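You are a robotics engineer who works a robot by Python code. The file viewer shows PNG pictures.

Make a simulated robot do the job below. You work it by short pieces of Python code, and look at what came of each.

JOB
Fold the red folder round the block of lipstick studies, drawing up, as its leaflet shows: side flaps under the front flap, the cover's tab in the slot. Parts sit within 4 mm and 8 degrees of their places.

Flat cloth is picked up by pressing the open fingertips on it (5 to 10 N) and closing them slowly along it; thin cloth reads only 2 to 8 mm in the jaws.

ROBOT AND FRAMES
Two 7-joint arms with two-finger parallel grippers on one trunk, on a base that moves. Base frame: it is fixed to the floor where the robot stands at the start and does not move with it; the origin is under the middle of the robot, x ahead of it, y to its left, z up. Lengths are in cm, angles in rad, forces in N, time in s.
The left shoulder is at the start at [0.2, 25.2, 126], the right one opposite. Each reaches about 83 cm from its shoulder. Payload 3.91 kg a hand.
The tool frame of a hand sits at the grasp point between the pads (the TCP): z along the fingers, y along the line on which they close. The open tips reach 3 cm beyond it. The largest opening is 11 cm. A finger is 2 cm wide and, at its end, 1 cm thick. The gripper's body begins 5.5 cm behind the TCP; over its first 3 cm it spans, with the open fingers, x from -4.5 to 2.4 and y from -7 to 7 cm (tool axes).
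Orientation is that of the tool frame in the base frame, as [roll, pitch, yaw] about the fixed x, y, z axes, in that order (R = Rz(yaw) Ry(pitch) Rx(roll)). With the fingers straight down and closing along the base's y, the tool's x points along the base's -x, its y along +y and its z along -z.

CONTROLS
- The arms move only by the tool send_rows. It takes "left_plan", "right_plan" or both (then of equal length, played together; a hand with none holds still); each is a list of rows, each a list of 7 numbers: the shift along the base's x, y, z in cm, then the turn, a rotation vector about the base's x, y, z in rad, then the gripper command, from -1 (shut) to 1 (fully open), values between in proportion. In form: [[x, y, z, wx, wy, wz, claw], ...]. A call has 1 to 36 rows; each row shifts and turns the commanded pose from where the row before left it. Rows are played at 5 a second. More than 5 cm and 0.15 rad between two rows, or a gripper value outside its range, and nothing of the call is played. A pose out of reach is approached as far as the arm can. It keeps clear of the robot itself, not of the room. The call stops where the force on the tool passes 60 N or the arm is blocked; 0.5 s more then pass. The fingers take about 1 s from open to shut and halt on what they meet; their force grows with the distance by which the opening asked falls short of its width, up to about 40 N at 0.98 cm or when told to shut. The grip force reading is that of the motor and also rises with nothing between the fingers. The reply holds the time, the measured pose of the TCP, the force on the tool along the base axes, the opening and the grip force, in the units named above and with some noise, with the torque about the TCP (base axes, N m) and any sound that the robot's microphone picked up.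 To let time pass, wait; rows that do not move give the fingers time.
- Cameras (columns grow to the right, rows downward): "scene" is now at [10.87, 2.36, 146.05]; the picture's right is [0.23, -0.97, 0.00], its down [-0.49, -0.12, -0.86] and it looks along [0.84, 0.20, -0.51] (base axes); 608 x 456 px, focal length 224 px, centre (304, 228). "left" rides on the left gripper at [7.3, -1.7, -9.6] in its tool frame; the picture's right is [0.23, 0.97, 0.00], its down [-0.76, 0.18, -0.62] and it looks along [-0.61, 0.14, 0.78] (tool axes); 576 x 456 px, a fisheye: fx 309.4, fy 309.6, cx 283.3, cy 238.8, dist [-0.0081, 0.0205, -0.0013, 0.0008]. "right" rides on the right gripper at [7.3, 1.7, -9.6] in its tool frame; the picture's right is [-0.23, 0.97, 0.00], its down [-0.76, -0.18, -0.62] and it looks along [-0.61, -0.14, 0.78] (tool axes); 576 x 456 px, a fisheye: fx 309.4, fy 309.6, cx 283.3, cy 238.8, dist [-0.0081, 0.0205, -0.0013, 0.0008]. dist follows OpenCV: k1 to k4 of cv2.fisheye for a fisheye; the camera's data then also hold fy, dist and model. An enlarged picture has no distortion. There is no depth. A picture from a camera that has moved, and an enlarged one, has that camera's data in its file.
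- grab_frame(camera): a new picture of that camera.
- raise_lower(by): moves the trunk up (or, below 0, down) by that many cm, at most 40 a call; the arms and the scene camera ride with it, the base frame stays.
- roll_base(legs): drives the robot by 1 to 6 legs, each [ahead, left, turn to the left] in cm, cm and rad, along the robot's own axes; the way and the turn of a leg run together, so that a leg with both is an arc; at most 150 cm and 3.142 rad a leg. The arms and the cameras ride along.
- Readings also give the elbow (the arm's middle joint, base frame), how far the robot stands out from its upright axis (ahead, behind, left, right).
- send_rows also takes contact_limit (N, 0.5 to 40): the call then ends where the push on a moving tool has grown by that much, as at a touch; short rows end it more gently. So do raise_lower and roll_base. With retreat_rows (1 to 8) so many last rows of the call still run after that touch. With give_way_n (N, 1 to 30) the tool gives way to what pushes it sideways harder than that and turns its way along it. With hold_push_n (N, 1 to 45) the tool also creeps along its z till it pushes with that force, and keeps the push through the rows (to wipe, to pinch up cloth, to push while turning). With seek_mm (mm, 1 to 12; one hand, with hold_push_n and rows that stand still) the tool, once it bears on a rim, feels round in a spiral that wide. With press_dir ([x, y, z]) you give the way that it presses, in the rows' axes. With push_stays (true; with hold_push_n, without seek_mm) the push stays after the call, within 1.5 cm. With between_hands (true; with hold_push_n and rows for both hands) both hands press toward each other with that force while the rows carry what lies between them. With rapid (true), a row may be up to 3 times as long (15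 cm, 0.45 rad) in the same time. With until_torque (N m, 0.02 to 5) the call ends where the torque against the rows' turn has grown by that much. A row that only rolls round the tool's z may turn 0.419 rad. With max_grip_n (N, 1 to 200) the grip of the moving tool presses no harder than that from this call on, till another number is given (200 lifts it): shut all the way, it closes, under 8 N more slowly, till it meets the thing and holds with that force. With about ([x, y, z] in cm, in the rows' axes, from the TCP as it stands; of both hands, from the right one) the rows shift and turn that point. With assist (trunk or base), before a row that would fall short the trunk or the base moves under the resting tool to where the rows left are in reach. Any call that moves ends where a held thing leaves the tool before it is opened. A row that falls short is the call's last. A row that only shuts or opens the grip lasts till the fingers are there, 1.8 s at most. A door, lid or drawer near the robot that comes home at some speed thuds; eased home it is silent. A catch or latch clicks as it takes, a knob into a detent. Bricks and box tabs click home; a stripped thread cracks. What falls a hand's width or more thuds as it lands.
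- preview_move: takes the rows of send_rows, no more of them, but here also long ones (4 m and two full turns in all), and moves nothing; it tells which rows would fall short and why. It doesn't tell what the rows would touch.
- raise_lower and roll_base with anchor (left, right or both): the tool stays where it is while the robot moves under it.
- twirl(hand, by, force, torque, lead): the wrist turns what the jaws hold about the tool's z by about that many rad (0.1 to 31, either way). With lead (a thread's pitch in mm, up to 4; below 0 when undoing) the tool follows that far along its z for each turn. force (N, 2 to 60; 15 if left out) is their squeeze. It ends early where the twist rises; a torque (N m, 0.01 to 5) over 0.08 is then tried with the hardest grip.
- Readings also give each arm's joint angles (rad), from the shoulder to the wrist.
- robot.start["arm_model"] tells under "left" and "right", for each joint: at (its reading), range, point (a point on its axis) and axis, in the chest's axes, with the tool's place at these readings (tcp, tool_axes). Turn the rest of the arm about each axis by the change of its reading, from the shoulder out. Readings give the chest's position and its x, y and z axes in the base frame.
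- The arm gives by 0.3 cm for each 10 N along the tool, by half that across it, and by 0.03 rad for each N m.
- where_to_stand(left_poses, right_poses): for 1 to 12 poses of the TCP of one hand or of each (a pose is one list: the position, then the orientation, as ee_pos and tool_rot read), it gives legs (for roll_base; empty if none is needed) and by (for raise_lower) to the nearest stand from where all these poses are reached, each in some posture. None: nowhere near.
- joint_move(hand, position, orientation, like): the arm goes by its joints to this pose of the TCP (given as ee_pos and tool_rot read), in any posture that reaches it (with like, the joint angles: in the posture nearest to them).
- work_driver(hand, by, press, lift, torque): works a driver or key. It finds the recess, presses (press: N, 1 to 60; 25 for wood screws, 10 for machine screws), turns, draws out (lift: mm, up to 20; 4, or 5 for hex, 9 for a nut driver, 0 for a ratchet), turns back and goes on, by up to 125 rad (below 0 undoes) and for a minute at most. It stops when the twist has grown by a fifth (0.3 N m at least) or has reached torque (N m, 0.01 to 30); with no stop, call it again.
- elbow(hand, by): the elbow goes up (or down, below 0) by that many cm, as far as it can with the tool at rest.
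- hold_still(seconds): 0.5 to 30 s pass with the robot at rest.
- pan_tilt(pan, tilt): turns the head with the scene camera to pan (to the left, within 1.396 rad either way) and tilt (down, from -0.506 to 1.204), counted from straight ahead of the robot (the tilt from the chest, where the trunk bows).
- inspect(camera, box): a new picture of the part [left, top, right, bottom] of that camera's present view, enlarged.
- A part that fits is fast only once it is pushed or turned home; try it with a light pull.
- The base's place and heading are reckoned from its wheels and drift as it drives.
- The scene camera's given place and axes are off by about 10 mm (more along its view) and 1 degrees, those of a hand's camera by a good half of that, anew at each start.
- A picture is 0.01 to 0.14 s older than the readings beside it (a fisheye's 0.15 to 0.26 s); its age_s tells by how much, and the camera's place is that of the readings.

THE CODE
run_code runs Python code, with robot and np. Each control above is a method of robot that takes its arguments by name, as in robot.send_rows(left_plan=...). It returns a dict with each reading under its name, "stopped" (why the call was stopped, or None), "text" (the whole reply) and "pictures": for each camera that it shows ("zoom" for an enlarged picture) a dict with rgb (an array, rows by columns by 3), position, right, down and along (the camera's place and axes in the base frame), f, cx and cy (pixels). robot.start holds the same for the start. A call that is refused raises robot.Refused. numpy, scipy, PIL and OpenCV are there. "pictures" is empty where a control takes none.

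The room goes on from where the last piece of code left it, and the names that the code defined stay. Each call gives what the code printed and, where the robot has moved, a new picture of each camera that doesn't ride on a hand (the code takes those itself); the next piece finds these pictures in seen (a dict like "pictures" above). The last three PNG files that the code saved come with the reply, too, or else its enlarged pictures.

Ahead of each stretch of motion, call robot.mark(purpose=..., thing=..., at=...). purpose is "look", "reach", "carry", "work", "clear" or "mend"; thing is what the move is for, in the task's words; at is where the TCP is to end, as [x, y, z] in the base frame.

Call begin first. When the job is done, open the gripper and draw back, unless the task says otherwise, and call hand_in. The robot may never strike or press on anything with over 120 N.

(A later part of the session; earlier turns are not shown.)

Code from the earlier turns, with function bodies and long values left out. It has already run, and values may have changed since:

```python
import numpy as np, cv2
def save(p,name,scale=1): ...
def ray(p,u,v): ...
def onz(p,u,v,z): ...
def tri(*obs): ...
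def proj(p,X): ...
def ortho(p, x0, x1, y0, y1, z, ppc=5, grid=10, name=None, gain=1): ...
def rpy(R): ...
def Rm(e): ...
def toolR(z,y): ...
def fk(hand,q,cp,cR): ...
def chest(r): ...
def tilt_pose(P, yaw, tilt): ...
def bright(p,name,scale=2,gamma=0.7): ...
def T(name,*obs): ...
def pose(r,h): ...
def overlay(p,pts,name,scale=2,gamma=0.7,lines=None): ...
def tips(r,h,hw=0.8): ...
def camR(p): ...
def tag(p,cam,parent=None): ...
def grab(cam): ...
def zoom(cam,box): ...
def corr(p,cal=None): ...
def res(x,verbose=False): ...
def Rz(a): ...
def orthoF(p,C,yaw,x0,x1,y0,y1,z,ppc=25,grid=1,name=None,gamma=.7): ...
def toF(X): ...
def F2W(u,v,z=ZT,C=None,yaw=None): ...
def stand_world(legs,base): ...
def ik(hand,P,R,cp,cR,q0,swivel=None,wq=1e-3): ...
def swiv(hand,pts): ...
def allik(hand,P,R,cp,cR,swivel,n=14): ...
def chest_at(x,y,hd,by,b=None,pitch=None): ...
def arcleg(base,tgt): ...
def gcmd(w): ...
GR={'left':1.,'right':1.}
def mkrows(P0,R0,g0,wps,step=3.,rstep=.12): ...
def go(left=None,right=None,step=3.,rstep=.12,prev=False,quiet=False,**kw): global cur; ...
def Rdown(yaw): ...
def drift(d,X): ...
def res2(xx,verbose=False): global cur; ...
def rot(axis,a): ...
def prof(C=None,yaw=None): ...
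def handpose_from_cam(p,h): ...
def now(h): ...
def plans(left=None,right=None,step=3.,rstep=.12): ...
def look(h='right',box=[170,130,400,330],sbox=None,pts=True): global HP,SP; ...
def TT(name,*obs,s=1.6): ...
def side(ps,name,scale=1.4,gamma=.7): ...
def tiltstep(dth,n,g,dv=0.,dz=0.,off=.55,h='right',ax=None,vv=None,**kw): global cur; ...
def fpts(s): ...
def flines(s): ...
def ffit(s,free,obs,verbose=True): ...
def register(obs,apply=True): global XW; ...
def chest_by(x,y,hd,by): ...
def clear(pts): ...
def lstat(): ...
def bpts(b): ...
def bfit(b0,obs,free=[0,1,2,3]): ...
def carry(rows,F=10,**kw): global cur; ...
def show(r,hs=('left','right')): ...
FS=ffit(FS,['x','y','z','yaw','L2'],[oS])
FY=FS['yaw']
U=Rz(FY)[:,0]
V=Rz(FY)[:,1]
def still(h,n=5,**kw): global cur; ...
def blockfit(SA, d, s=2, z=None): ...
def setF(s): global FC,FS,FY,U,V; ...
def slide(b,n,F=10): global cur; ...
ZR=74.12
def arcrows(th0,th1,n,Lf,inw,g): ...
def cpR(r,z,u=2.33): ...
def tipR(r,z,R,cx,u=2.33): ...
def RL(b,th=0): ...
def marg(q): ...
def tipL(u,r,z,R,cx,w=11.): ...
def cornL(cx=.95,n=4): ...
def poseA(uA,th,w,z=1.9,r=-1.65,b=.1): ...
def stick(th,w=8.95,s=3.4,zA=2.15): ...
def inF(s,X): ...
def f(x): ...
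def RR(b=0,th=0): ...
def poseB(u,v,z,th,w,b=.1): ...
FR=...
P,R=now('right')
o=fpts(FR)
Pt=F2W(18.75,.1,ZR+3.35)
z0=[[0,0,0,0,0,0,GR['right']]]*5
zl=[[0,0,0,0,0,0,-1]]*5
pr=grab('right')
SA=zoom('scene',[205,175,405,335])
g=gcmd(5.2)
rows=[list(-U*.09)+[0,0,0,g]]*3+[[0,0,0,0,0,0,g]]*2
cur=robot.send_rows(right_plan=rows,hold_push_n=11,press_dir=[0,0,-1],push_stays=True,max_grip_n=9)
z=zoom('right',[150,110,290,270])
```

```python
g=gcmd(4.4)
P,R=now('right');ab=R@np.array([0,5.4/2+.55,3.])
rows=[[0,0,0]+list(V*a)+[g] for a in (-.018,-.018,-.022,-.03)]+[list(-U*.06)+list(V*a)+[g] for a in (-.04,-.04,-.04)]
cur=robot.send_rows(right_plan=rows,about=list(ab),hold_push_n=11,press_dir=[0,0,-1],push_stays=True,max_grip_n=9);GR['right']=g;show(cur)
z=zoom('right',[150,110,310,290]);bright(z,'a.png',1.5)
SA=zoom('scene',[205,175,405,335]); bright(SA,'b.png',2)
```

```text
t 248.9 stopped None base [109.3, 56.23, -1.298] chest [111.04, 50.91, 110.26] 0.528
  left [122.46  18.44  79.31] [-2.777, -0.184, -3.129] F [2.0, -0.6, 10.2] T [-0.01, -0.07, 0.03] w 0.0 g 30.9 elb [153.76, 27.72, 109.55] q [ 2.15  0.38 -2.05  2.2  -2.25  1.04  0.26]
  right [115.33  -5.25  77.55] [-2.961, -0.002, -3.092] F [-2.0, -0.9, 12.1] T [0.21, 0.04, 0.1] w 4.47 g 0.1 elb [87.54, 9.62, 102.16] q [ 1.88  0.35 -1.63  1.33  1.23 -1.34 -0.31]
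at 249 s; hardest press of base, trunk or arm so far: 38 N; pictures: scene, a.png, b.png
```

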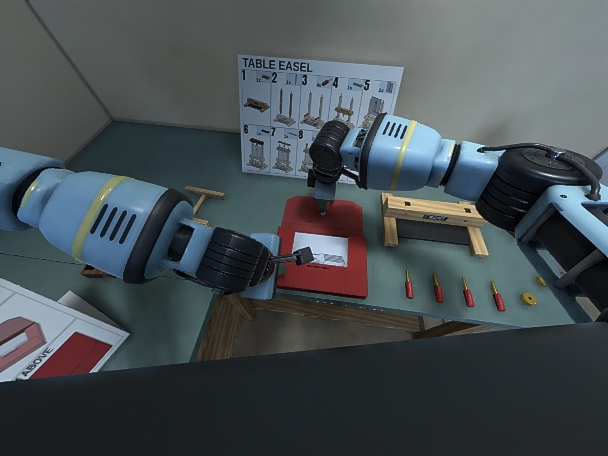

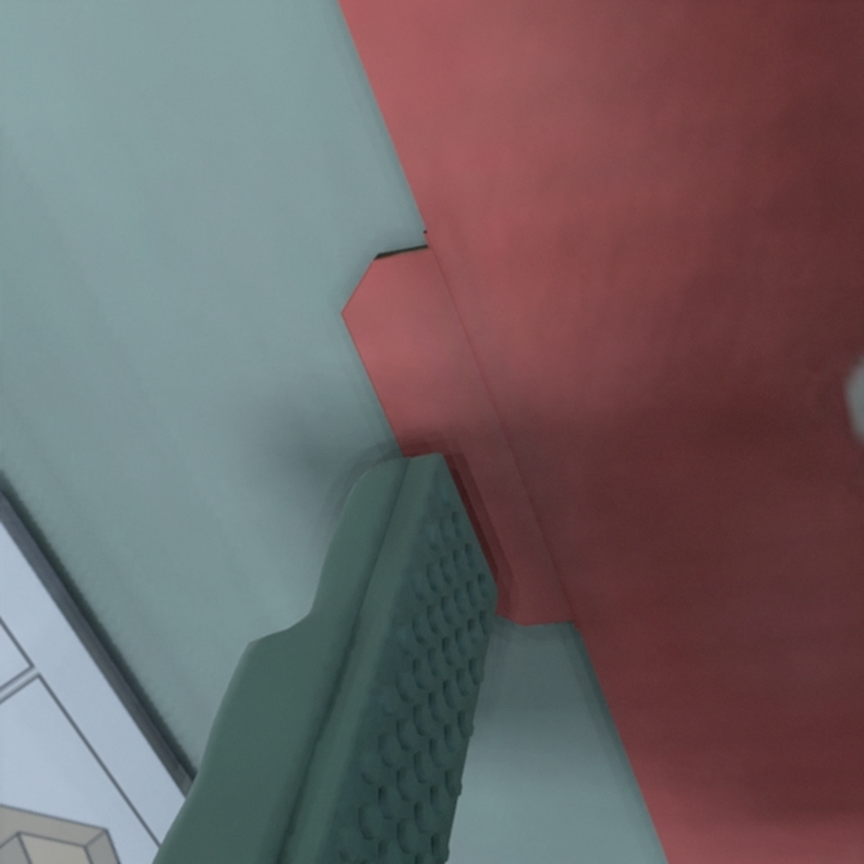

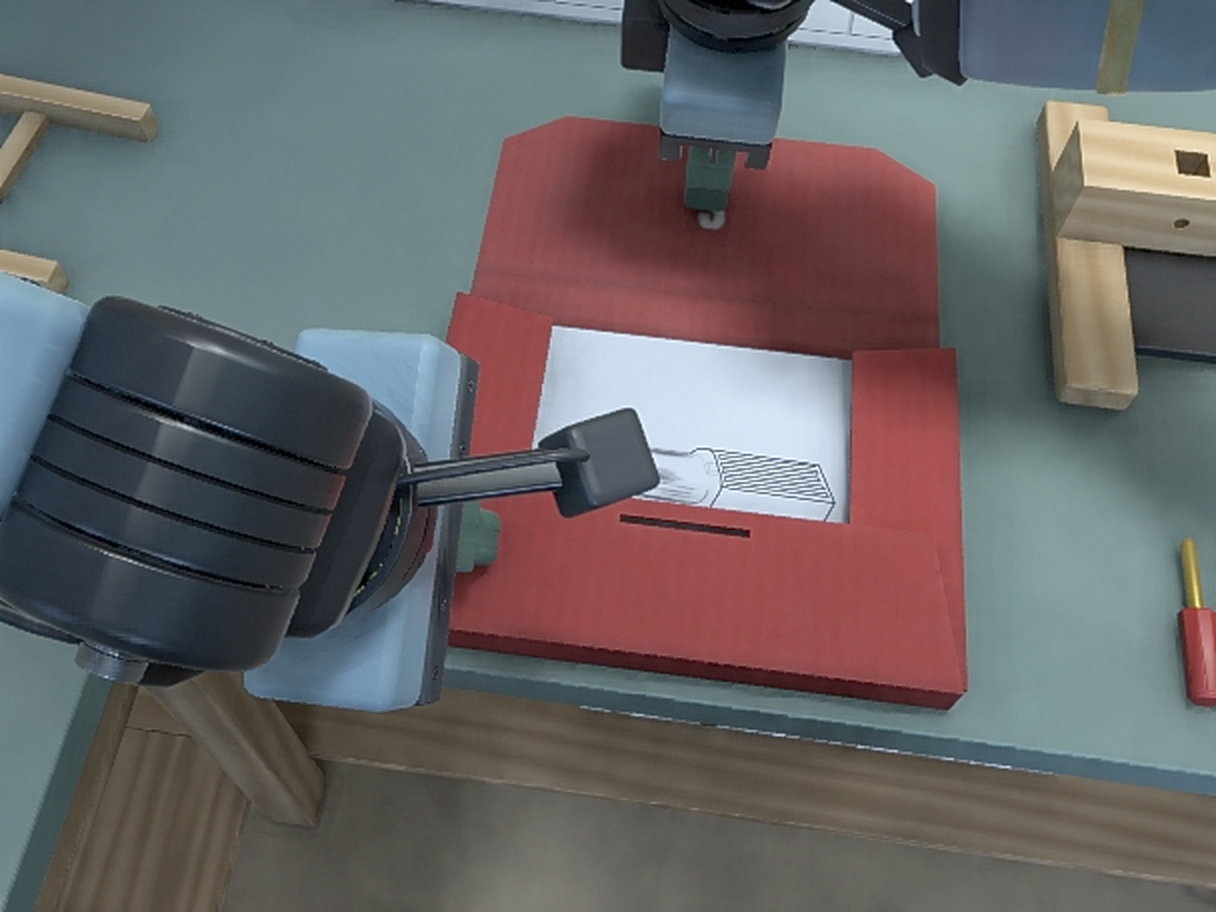

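```python
def poseO(u,v,z,th,w,b=0.):
    """outer pad's tip corner (middle of its width) at folder u,v and z above the card"""
    R=RR(b,th);return F2W(u,v,ZR+z)-R@np.array([0,-w/2,3.]),R
def cornR(n=4):
    w=cur['right_gripper_width'];X=np.mean([P+R@[0,-w/2,3] for P,R in [now('right') for i in range(n)]],0);f=toF(X)
    return np.array([f[0],f[1],X[2]-ZR])
robot.mark(purpose='mend',thing='cover',at=list(map(float,poseO(22.05,.1,-.14,.05,5.6)[0])))
P,R=now('right');Pn,Rn=poseO(22.05,.1,.35,.05,5.6)
go(right=[(P+[0,0,.8],R,GR['right'],1),(Pn+[0,0,.4],Rn,gcmd(5.6),3)],max_grip_n=200);print(cornR())
pr=grab('right');bright(pr,'b.png',2)
z=zoom('right',[150,110,310,290]);bright(z,'a.png',1.5)
```

```text
t 250.0 stopped None base [109.3, 56.23, -1.298] chest [111.07, 50.92, 110.27] 0.529
  right [115.21  -6.77  77.22] [3.093, 0.001, -3.086] F [0.4, 0.1, 1.0] T [-0.03, -0.02, -0.02] w 5.55 g 0.1 elb [90.23, 10.08, 101.5] q [ 1.86  0.25 -1.55  1.01  1.44 -1.44 -0.59]
[21.82  0.12  0.09]
at 250 s; hardest press of base, trunk or arm so far: 38 N; pictures: scene, b.png, a.png
```

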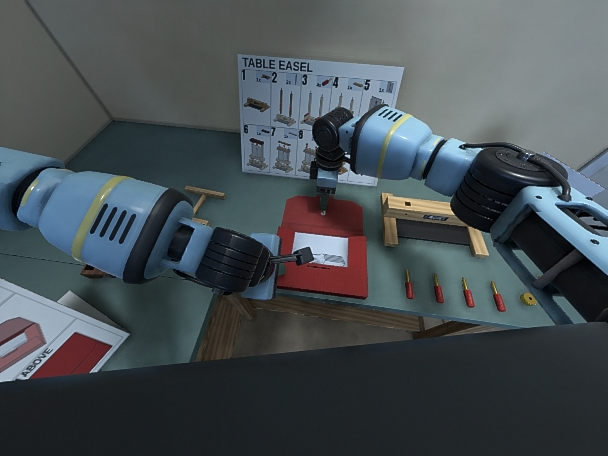

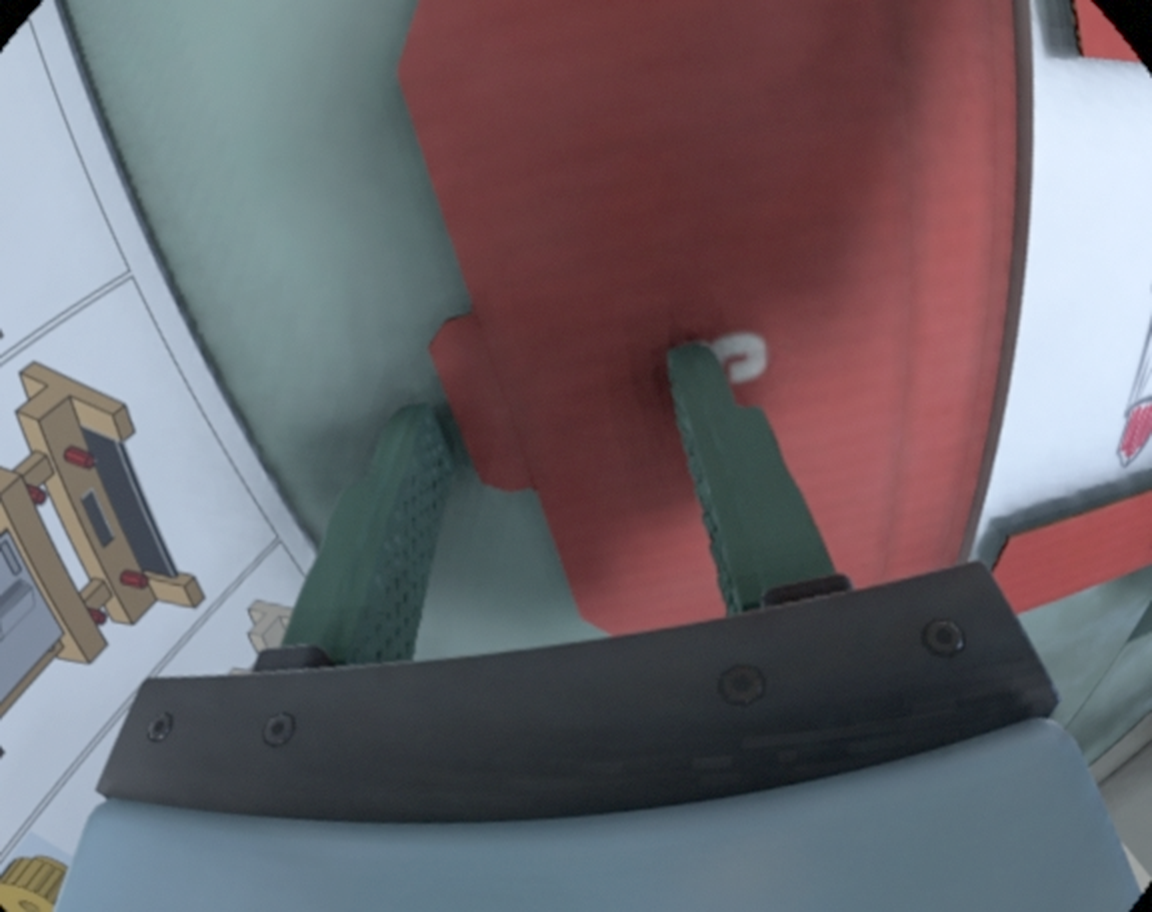

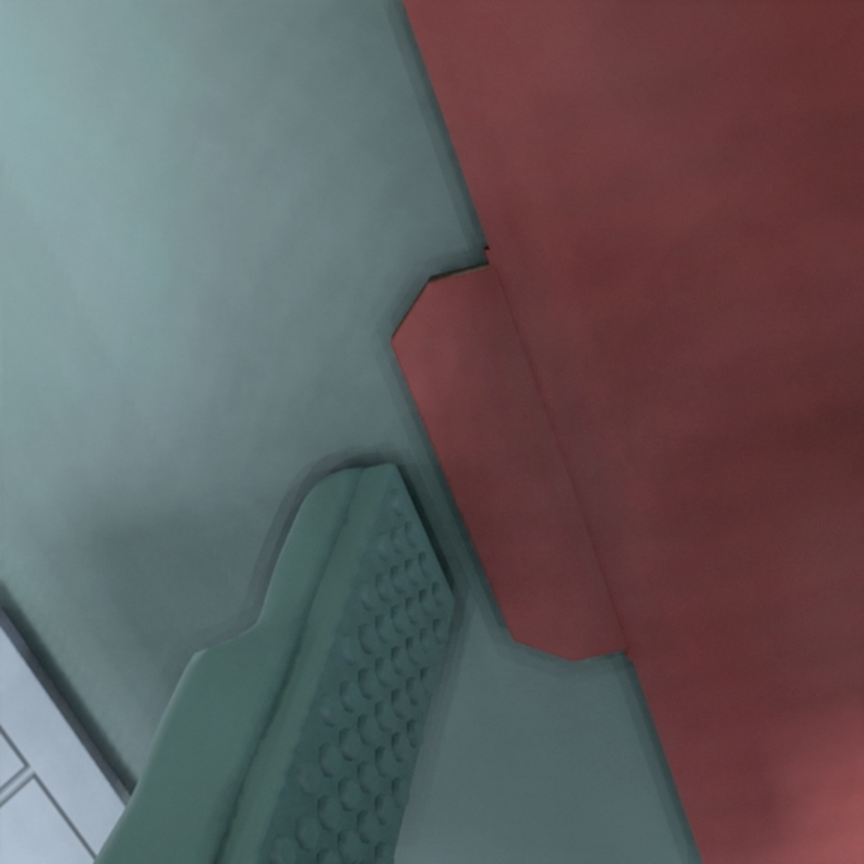

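```python
still('right',3,hold_push_n=3.5,press_dir=[0,0,-1],push_stays=True)
g=gcmd(3.8)
cur=robot.send_rows(right_plan=[[0,0,0,0,0,0,g]]*6,hold_push_n=3.5,press_dir=[0,0,-1],push_stays=True,max_grip_n=3);GR['right']=g;show(cur,['right']);print([l for l in cur['text'].split('\n') if 'mean' in l]);print(cornR())
z=zoom('right',[150,110,310,290]);bright(z,'a.png',1.5)
```

```text
t 250.8 stopped None base [109.3, 56.23, -1.298] chest [111.05, 50.96, 110.28] 0.528
  right [115.16  -6.7   77.17] [3.1, -0.001, -3.085] F [-0.3, 1.0, 4.2] T [-0.14, -0.01, -0.02] w 5.56 g 0.1 elb [90.29, 9.97, 101.39] q [ 1.86  0.25 -1.55  1.02  1.43 -1.44 -0.58]
t 253.2 stopped None base [109.3, 56.23, -1.298] chest [111.05, 50.91, 110.27] 0.529
  right [115.33  -6.97  77.09] [3.104, -0.002, -3.088] F [-0.1, -5.6, 2.9] T [-0.09, 0.01, -0.01] w 3.83 g 2.4 elb [90.75, 9.89, 101.35] q [ 1.86  0.25 -1.55  1.    1.42 -1.44 -0.59]
['left_mean force: [0.82, 1.94, 11.49]', 'right_mean force: [-0.16, -5.64, 2.97]']
[21.29 -0.08  0.  ]
at 253 s; hardest press of base, trunk or arm so far: 38 N; pictures: scene, a.png
```

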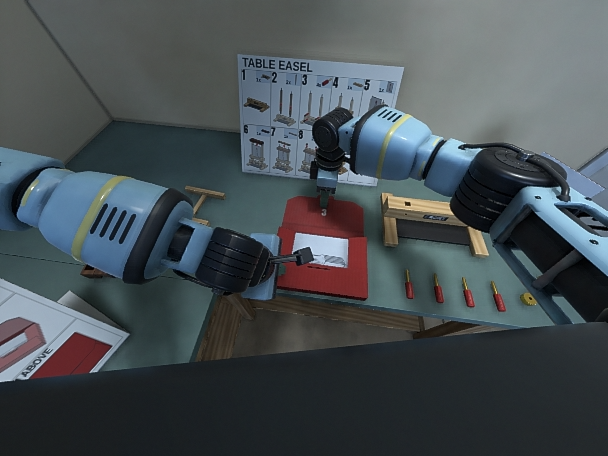

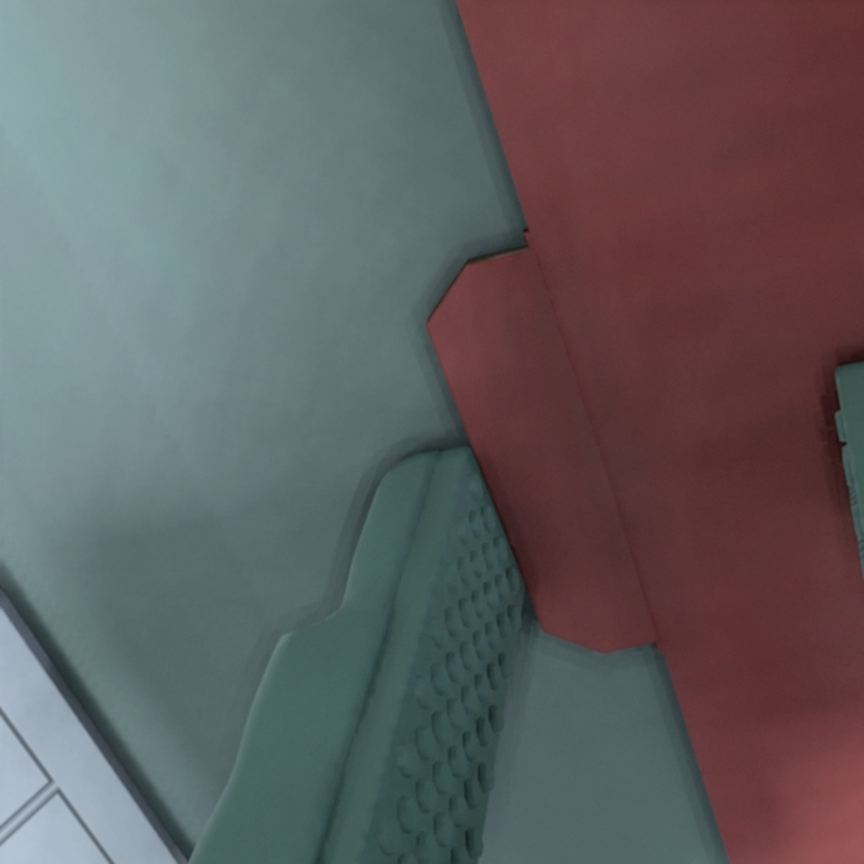

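```python
SA=zoom('scene',[205,175,405,335]); bright(SA,'b.png',2)
pr=grab('right');bright(pr,'c.png',2)
```

```text
at 253 s; hardest press of base, trunk or arm so far: 38 N; pictures: b.png, c.png
```

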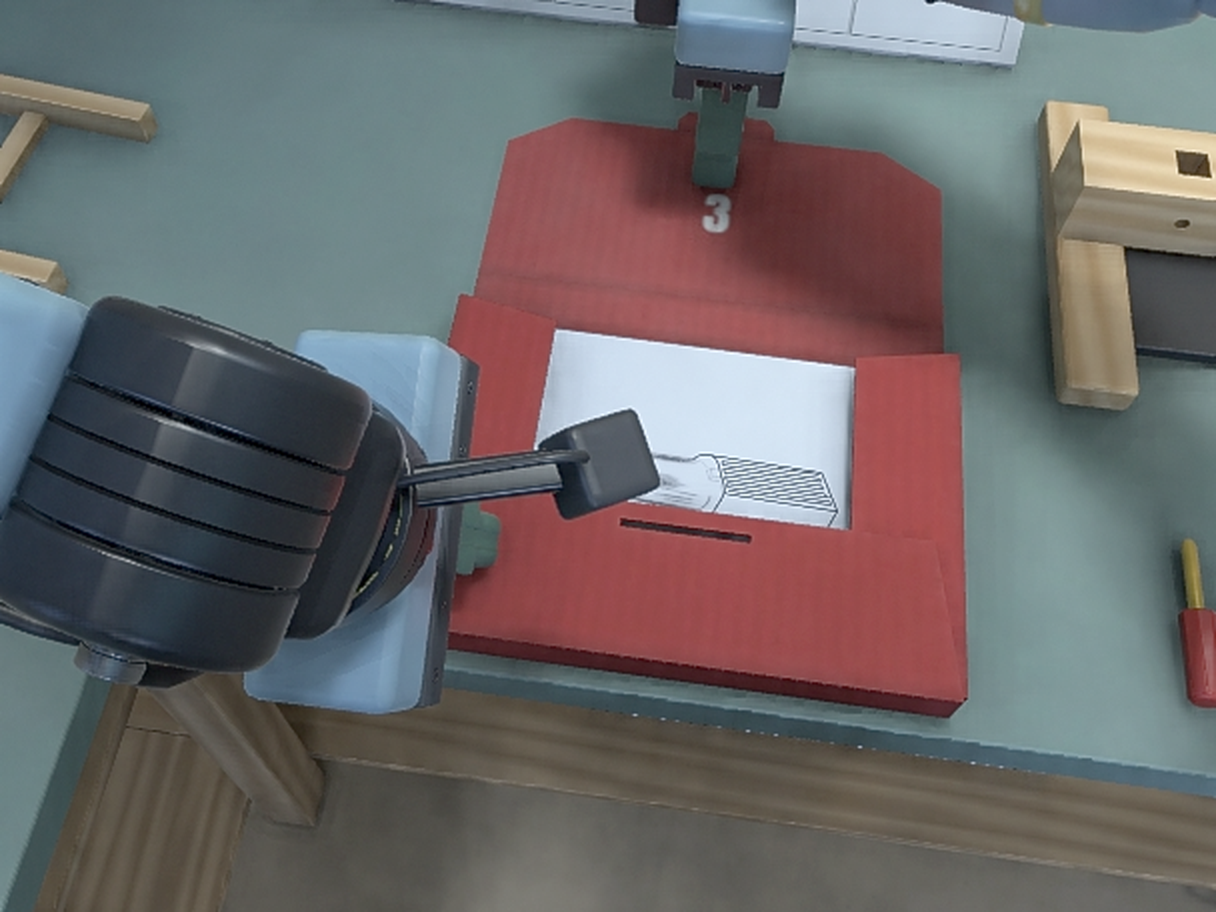

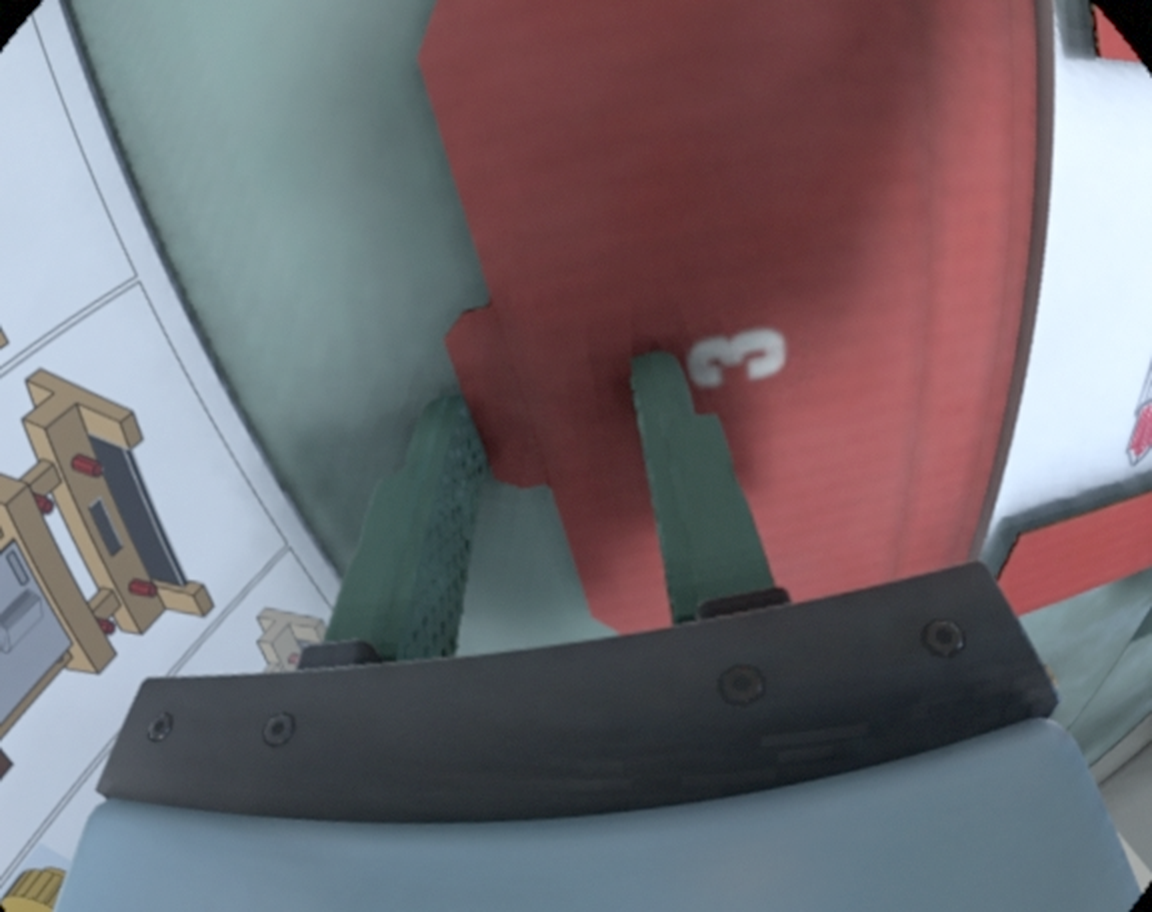

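```python
t=dict(FS)
t=ffit(t,['x','y','yaw','F2'],[(SA,2,dict(FeR=(936,543),nRf=(950,716),Rhf=(968,698),Rhc=(959,354),Lhc=(460,295),slotL=(621,522),slotR=(751,539),CeR=(881,153),CsR=(941,190),CsL=(509,141),CeL=(573,119),TrR=(774,141),TrL=(679,129)))])
setF(t);RH=Rdown(FY+np.pi/2)
still('left',3,hold_push_n=18,press_dir=[0,0,-1],push_stays=True)
robot.mark(purpose='work',thing='cover',at=list(map(float,poseO(18.6,.1,8.3,.28,3.5)[0])))
def arc(ph,ths,g,L=14.08):
    ph=np.radians(ph);P,R=now('right');ab=R@np.array([0,-cur['right_gripper_width']/2,3.])
    rows=[list(U*L*(np.cos(ph[i+1])-np.cos(ph[i]))+np.array([0,0,L*(np.sin(ph[i+1])-np.sin(ph[i]))]))+list(V*ths[i])+[g] for i in range(len(ph)-1)]
    GR['right']=g;return rows,list(ab)
rows,ab=arc([0,.6,1.2,2,3.3,5,7,9],[0,0,0,.01,.015,.02,.02],gcmd(2.9))
cur=robot.send_rows(right_plan=rows,about=ab,max_grip_n=2.5);show(cur);print(cornR())
z=zoom('right',[150,110,310,290]);bright(z,'a.png',1.5)
SA=zoom('scene',[205,175,405,335]); bright(SA,'b.png',2)
```

```text
{'x': 114.0, 'y': 12.7, 'yaw': -87.5, 'F2': 96.3} res [-2. -3.  1. -3.  1. -1.  2.  0. -1. -3. -0.  1. -2.  1.  3.  2.  1.  3. -1.  1. -2.  0.  1.  2. -1.  3.]
t 254.0 stopped None base [109.3, 56.23, -1.298] chest [111.05, 50.96, 110.28] 0.528
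  left [122.31  18.43  79.28] [-2.776, -0.186, -3.129] F [1.6, 2.4, 15.2] T [0.08, -0.11, -0.02] w 0.0 g 30.9 elb [153.89, 27.59, 109.08] q [ 2.14  0.38 -2.05  2.19 -2.25  1.04  0.26]
t 257.0 stopped None base [109.3, 56.23, -1.298] chest [111.05, 50.97, 110.27] 0.528
  left [122.29  18.42  79.26] [-2.775, -0.189, -3.13] F [1.4, 2.8, 17.6] T [0.01, -0.11, 0.01] w 0.0 g 30.7 elb [153.89, 27.59, 109.08] q [ 2.14  0.38 -2.05  2.19 -2.25  1.04  0.26]
  right [115.35  -6.96  79.29] [3.033, 0.003, -3.083] F [-1.0, -0.6, 0.2] T [0.02, 0.04, 0.01] w 2.81 g 0.0 elb [90.92, 10.29, 102.09] q [ 1.88  0.23 -1.51  0.95  1.48 -1.52 -0.64]
[20.59  0.28  2.11]
at 257 s; hardest press of base, trunk or arm so far: 38 N; pictures: scene, a.png, b.png
```

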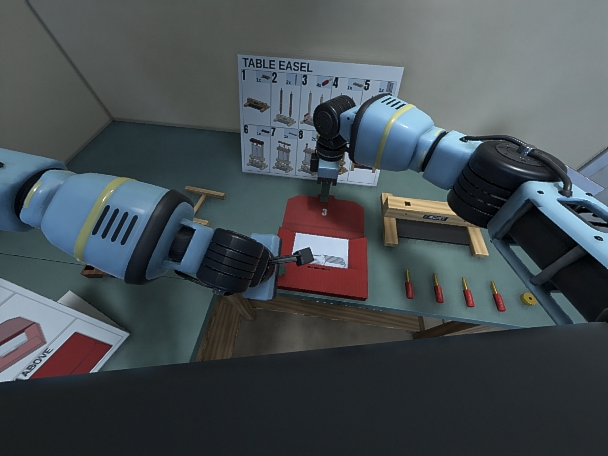

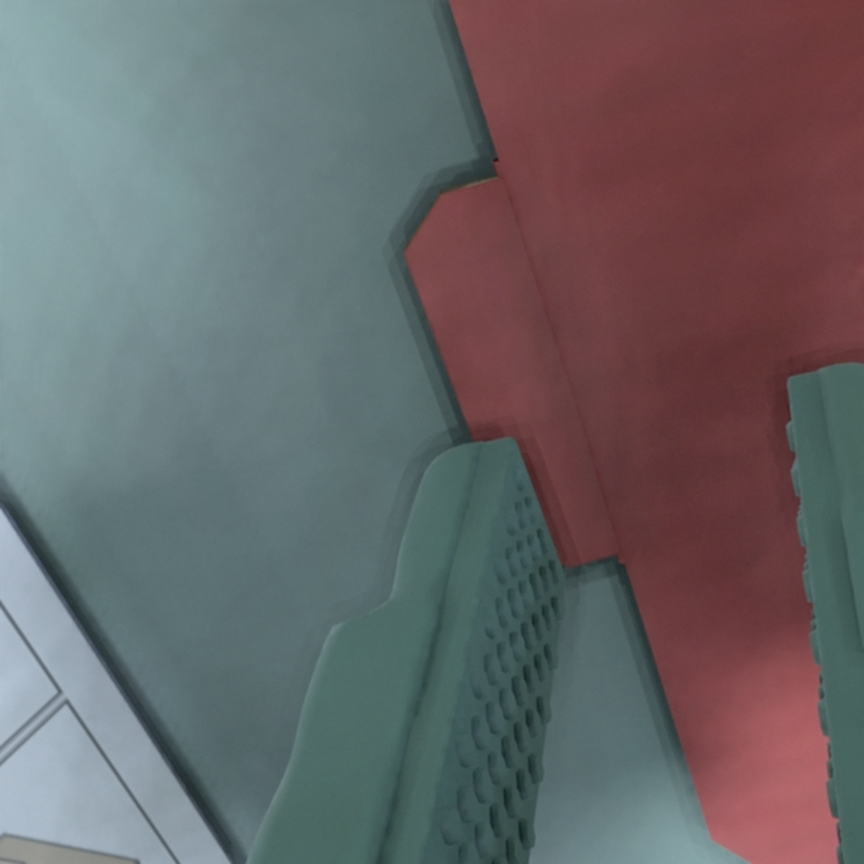

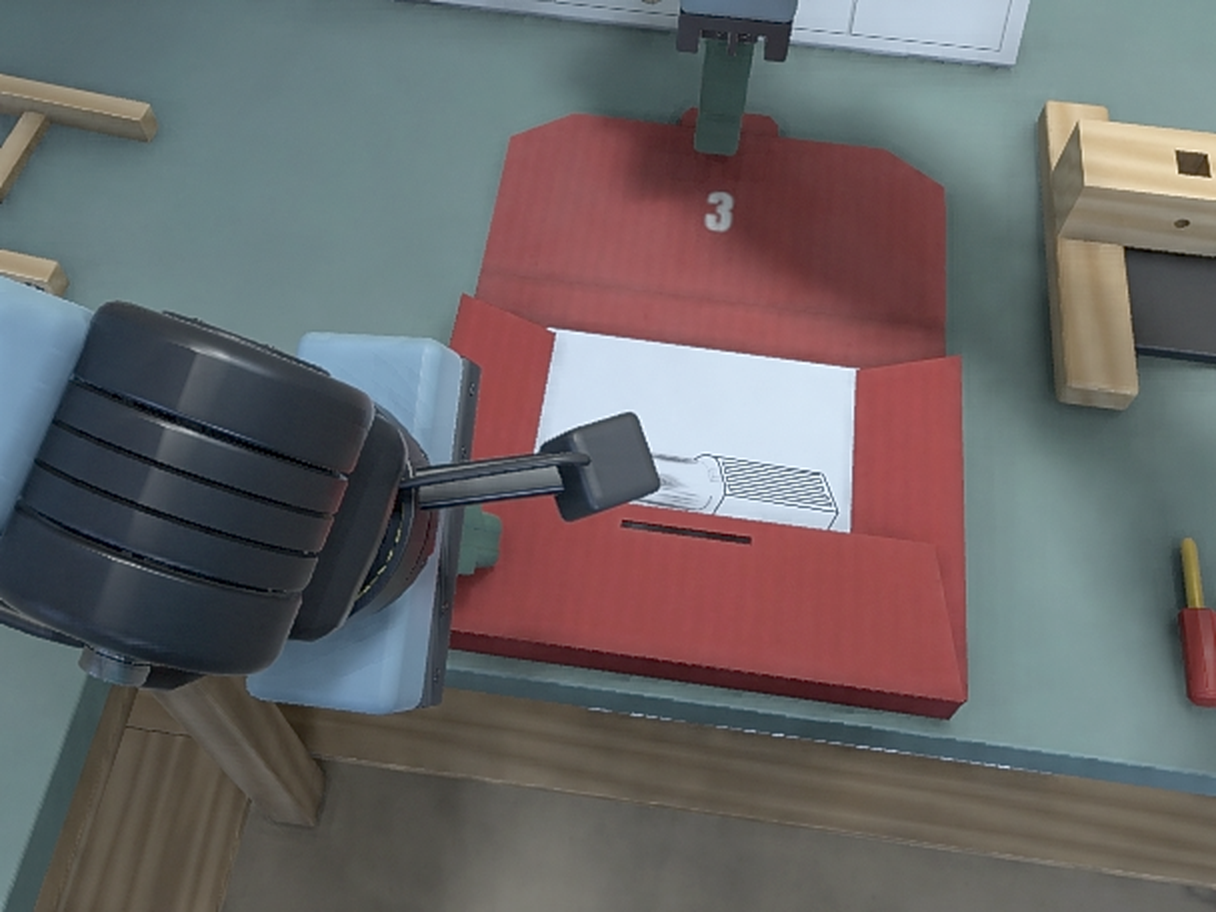

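```python
t=dict(FS);t['C1']=.03
t=ffit(t,['x','y','yaw','F2','C1'],[(SA,2,dict(FeR=(936,545),nRf=(950,718),Rhf=(968,700),Rhc=(961,356),Lhc=(462,294),slotL=(622,524),slotR=(751,540),CeR=(886,149),CsR=(945,188),CsL=(511,136),CeL=(576,114),TrR=(778,137),TrL=(681,125)))])
setF(t);print(toF(fpts(FS)['TtL']))
pr=grab('right');bright(pr,'c.png',2)
overlay(corr(pr),[],'b.png',scale=2,lines=flines(FS))
```

```text
{'x': 113.97, 'y': 12.81, 'yaw': -87.8, 'F2': 95.9, 'C1': 2.8} res [-1. -3.  1. -2.  1.  0.  2.  1. -1. -1. -1.  0. -1.  2.  2.  1.  2.  1. -1.  1. -3. -1.  1.  0. -0.  1.]
[21.74  2.05  0.68]
at 257 s; hardest press of base, trunk or arm so far: 38 N; pictures: c.png, b.png
```

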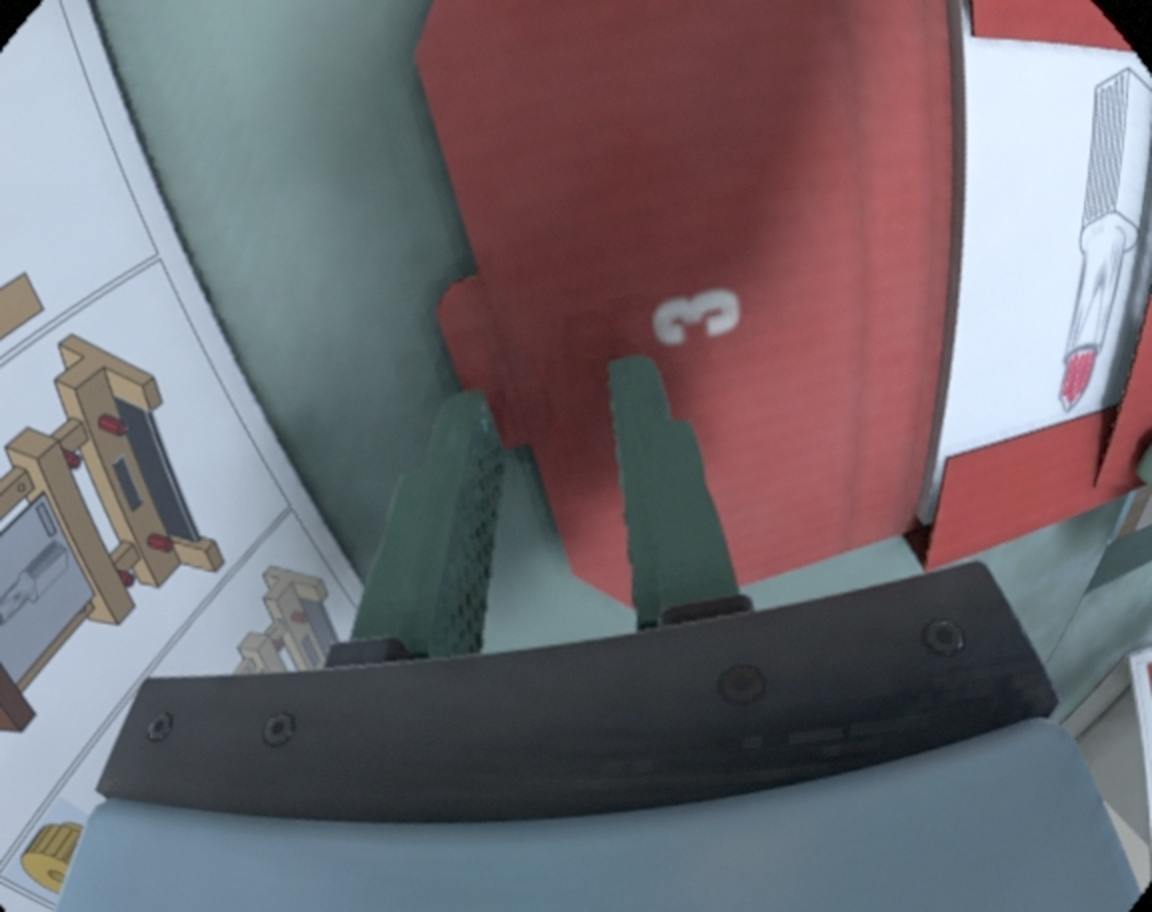

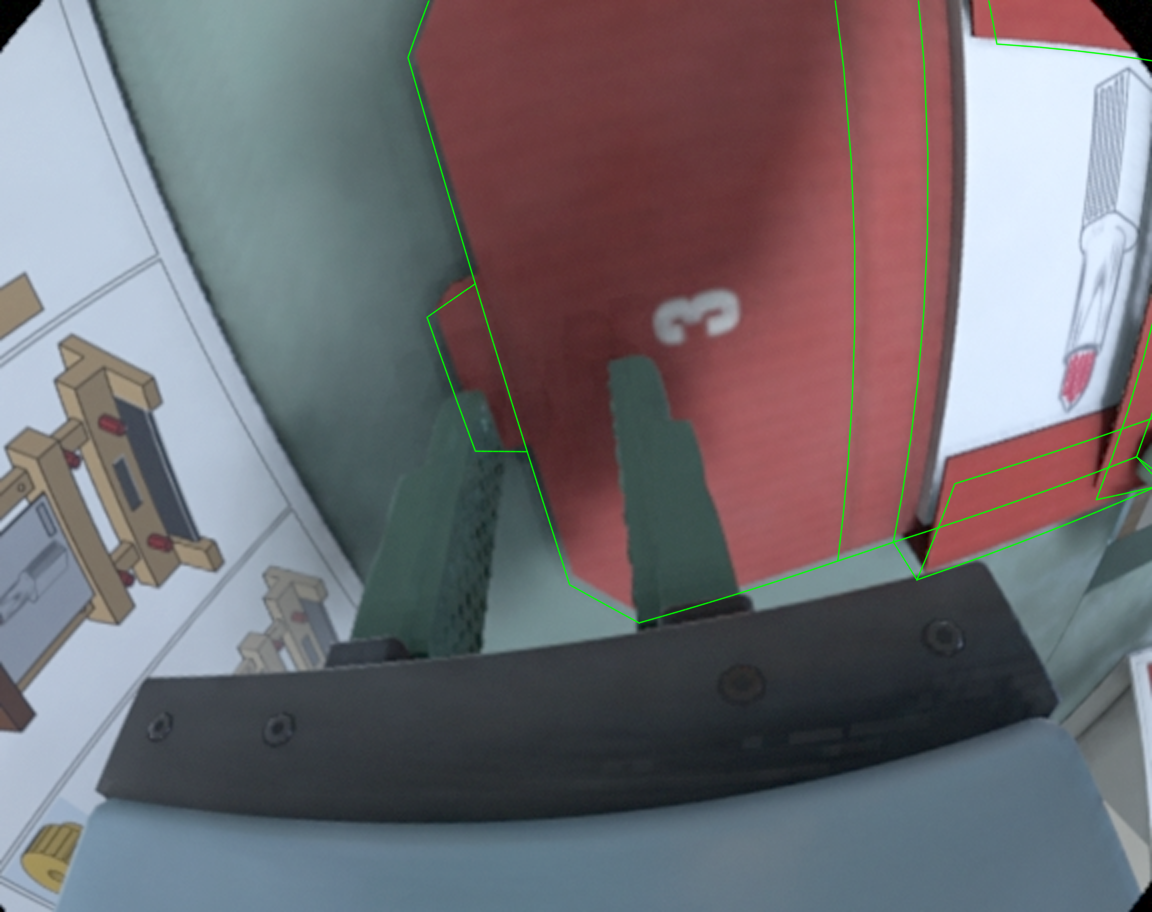

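```python
RH=Rdown(FY+np.pi/2)
robot.mark(purpose='reach',thing="cover's tab",at=list(map(float,poseO(21.85,.1,-.1,.12,5.6)[0])))
go(right=[(*poseO(21.9,.1,1.7,.12,5.6),gcmd(5.6),3),(*poseO(21.9,.1,.15,.12,5.6),gcmd(5.6),2)],max_grip_n=200);print(cornR())
pr=grab('right');bright(pr,'b.png',2)
z=zoom('right',[150,110,380,290]);bright(z,'a.png',1.5)
```

```text
t 258.5 stopped None base [109.3, 56.23, -1.298] chest [111.0, 50.93, 110.26] 0.528
  right [115.02  -6.46  77.42] [3.017, 0.0, -3.097] F [0.2, 0.4, 0.3] T [-0.01, 0.02, 0.0] w 5.55 g 0.1 elb [91.5, 10.1, 101.17] q [ 1.85  0.22 -1.51  0.93  1.47 -1.5  -0.64]
[21.64  0.28  0.02]
at 258 s; hardest press of base, trunk or arm so far: 38 N; pictures: scene, b.png, a.png
```

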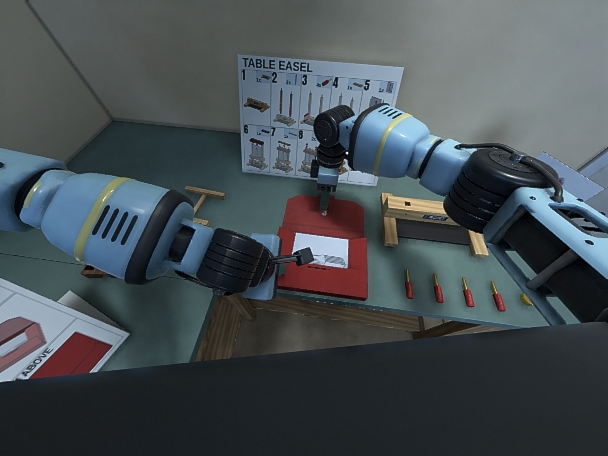

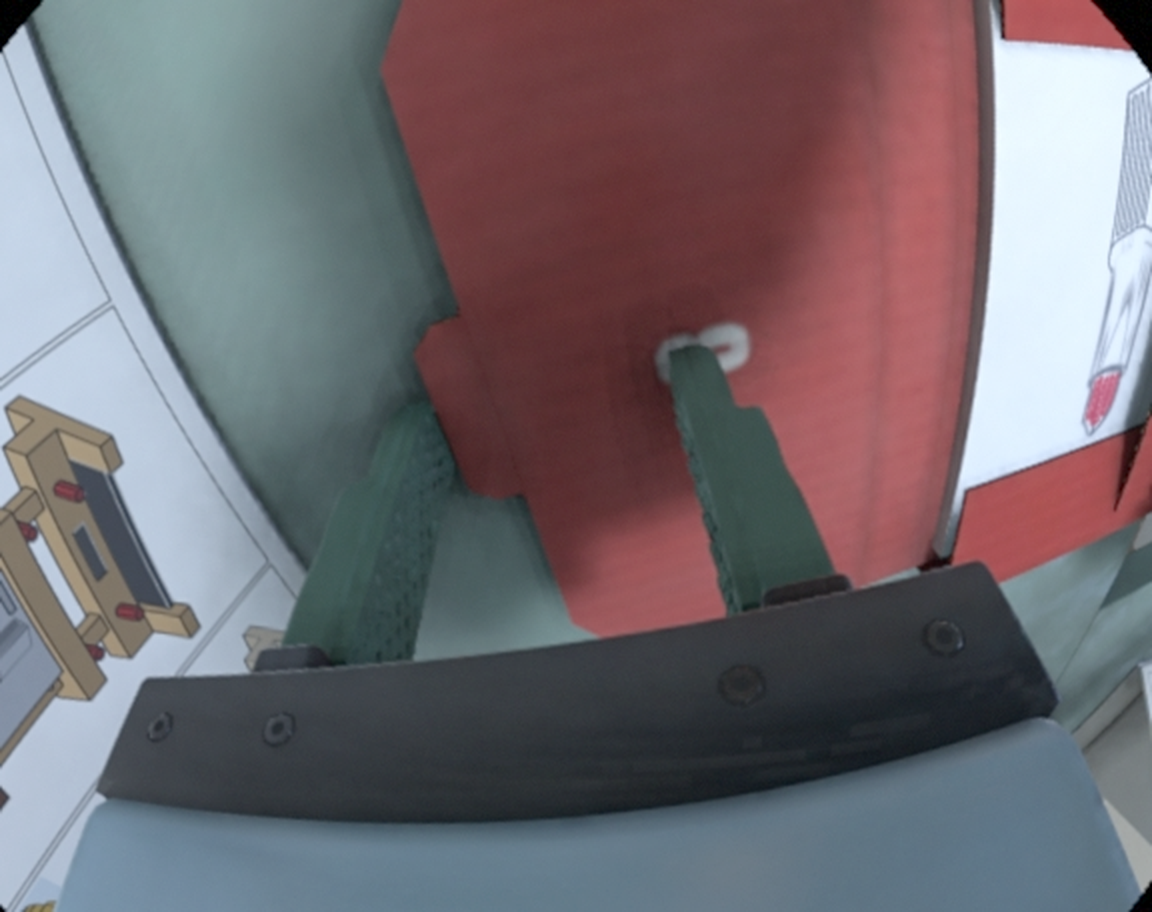

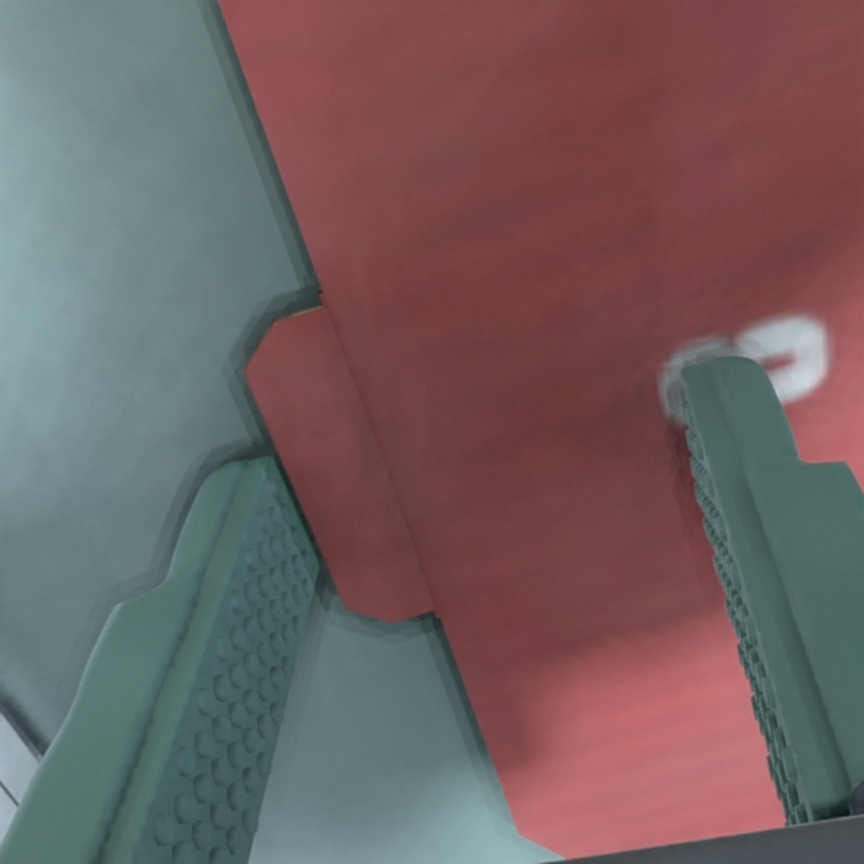

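```python
robot.mark(purpose='work',thing="cover's tab",at=list(map(float,F2W(17.6,.1,ZR+3.2))))
g=gcmd(4.2)
cur=robot.send_rows(right_plan=[[0,0,-.04,0,0,0,g]]*3,max_grip_n=3.5);GR['right']=g;show(cur,['right'])
z=zoom('right',[150,110,380,290]);bright(z,'a.png',1.2)
w=cur['right_gripper_width']
if w>4.35:
    P,R=now('right');ab=R@np.array([0,-w/2,3.])
    cur=robot.send_rows(right_plan=[[0,0,0]+list(V*-.035)+[g]]*3,about=list(ab),max_grip_n=4.5);show(cur,['right']);print(cornR())
    z=zoom('right',[150,110,380,290]);bright(z,'b.png',1.5)
```

```text
t 260.6 stopped None base [109.3, 56.23, -1.298] chest [110.99, 50.88, 110.26] 0.528
  right [114.85  -6.88  77.21] [3.024, -0.006, -3.107] F [-4.0, -3.2, 2.0] T [-0.15, 0.08, -0.03] w 4.13 g 1.3 elb [91.7, 10.24, 101.59] q [ 1.85  0.22 -1.51  0.91  1.47 -1.5  -0.64]
at 261 s; hardest press of base, trunk or arm so far: 38 N; pictures: scene, a.png
```

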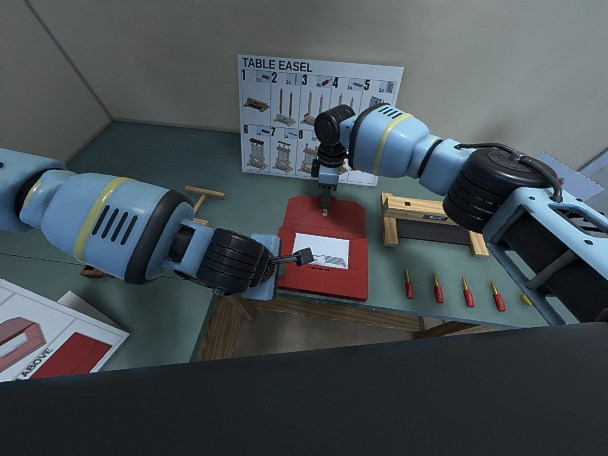

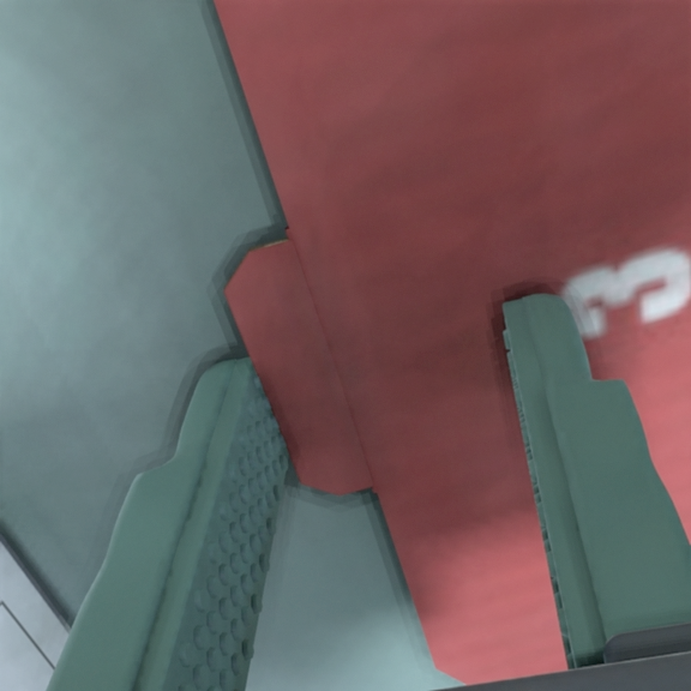

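```python
g=gcmd(3.3)
P,R=now('right');ab=R@np.array([0,-2.0,3.])
cur=robot.send_rows(right_plan=[[0,0,0]+list(V*-.025)+[g]]*4,about=list(ab),max_grip_n=4.5,hold_push_n=6,press_dir=[0,0,-1],push_stays=True);GR['right']=g;show(cur,['right']);print(cornR())
z=zoom('right',[150,110,380,290]);bright(z,'b.png',1.5)
z2=zoom('scene',[305,185,345,220]);bright(z2,'a.png',1.2)
```

```text
t 261.8 stopped None base [109.3, 56.23, -1.298] chest [110.99, 50.9, 110.27] 0.528
  right [114.9   -6.69  77.18] [3.129, -0.006, -3.108] F [-2.0, -6.8, 8.1] T [0.04, 0.03, 0.08] w 3.8 g 2.9 elb [89.79, 10.24, 100.9] q [ 1.85  0.27 -1.54  1.06  1.38 -1.44 -0.54]
[21.21  0.07  0.13]
at 262 s; hardest press of base, trunk or arm so far: 38 N; pictures: scene, b.png, a.png
```

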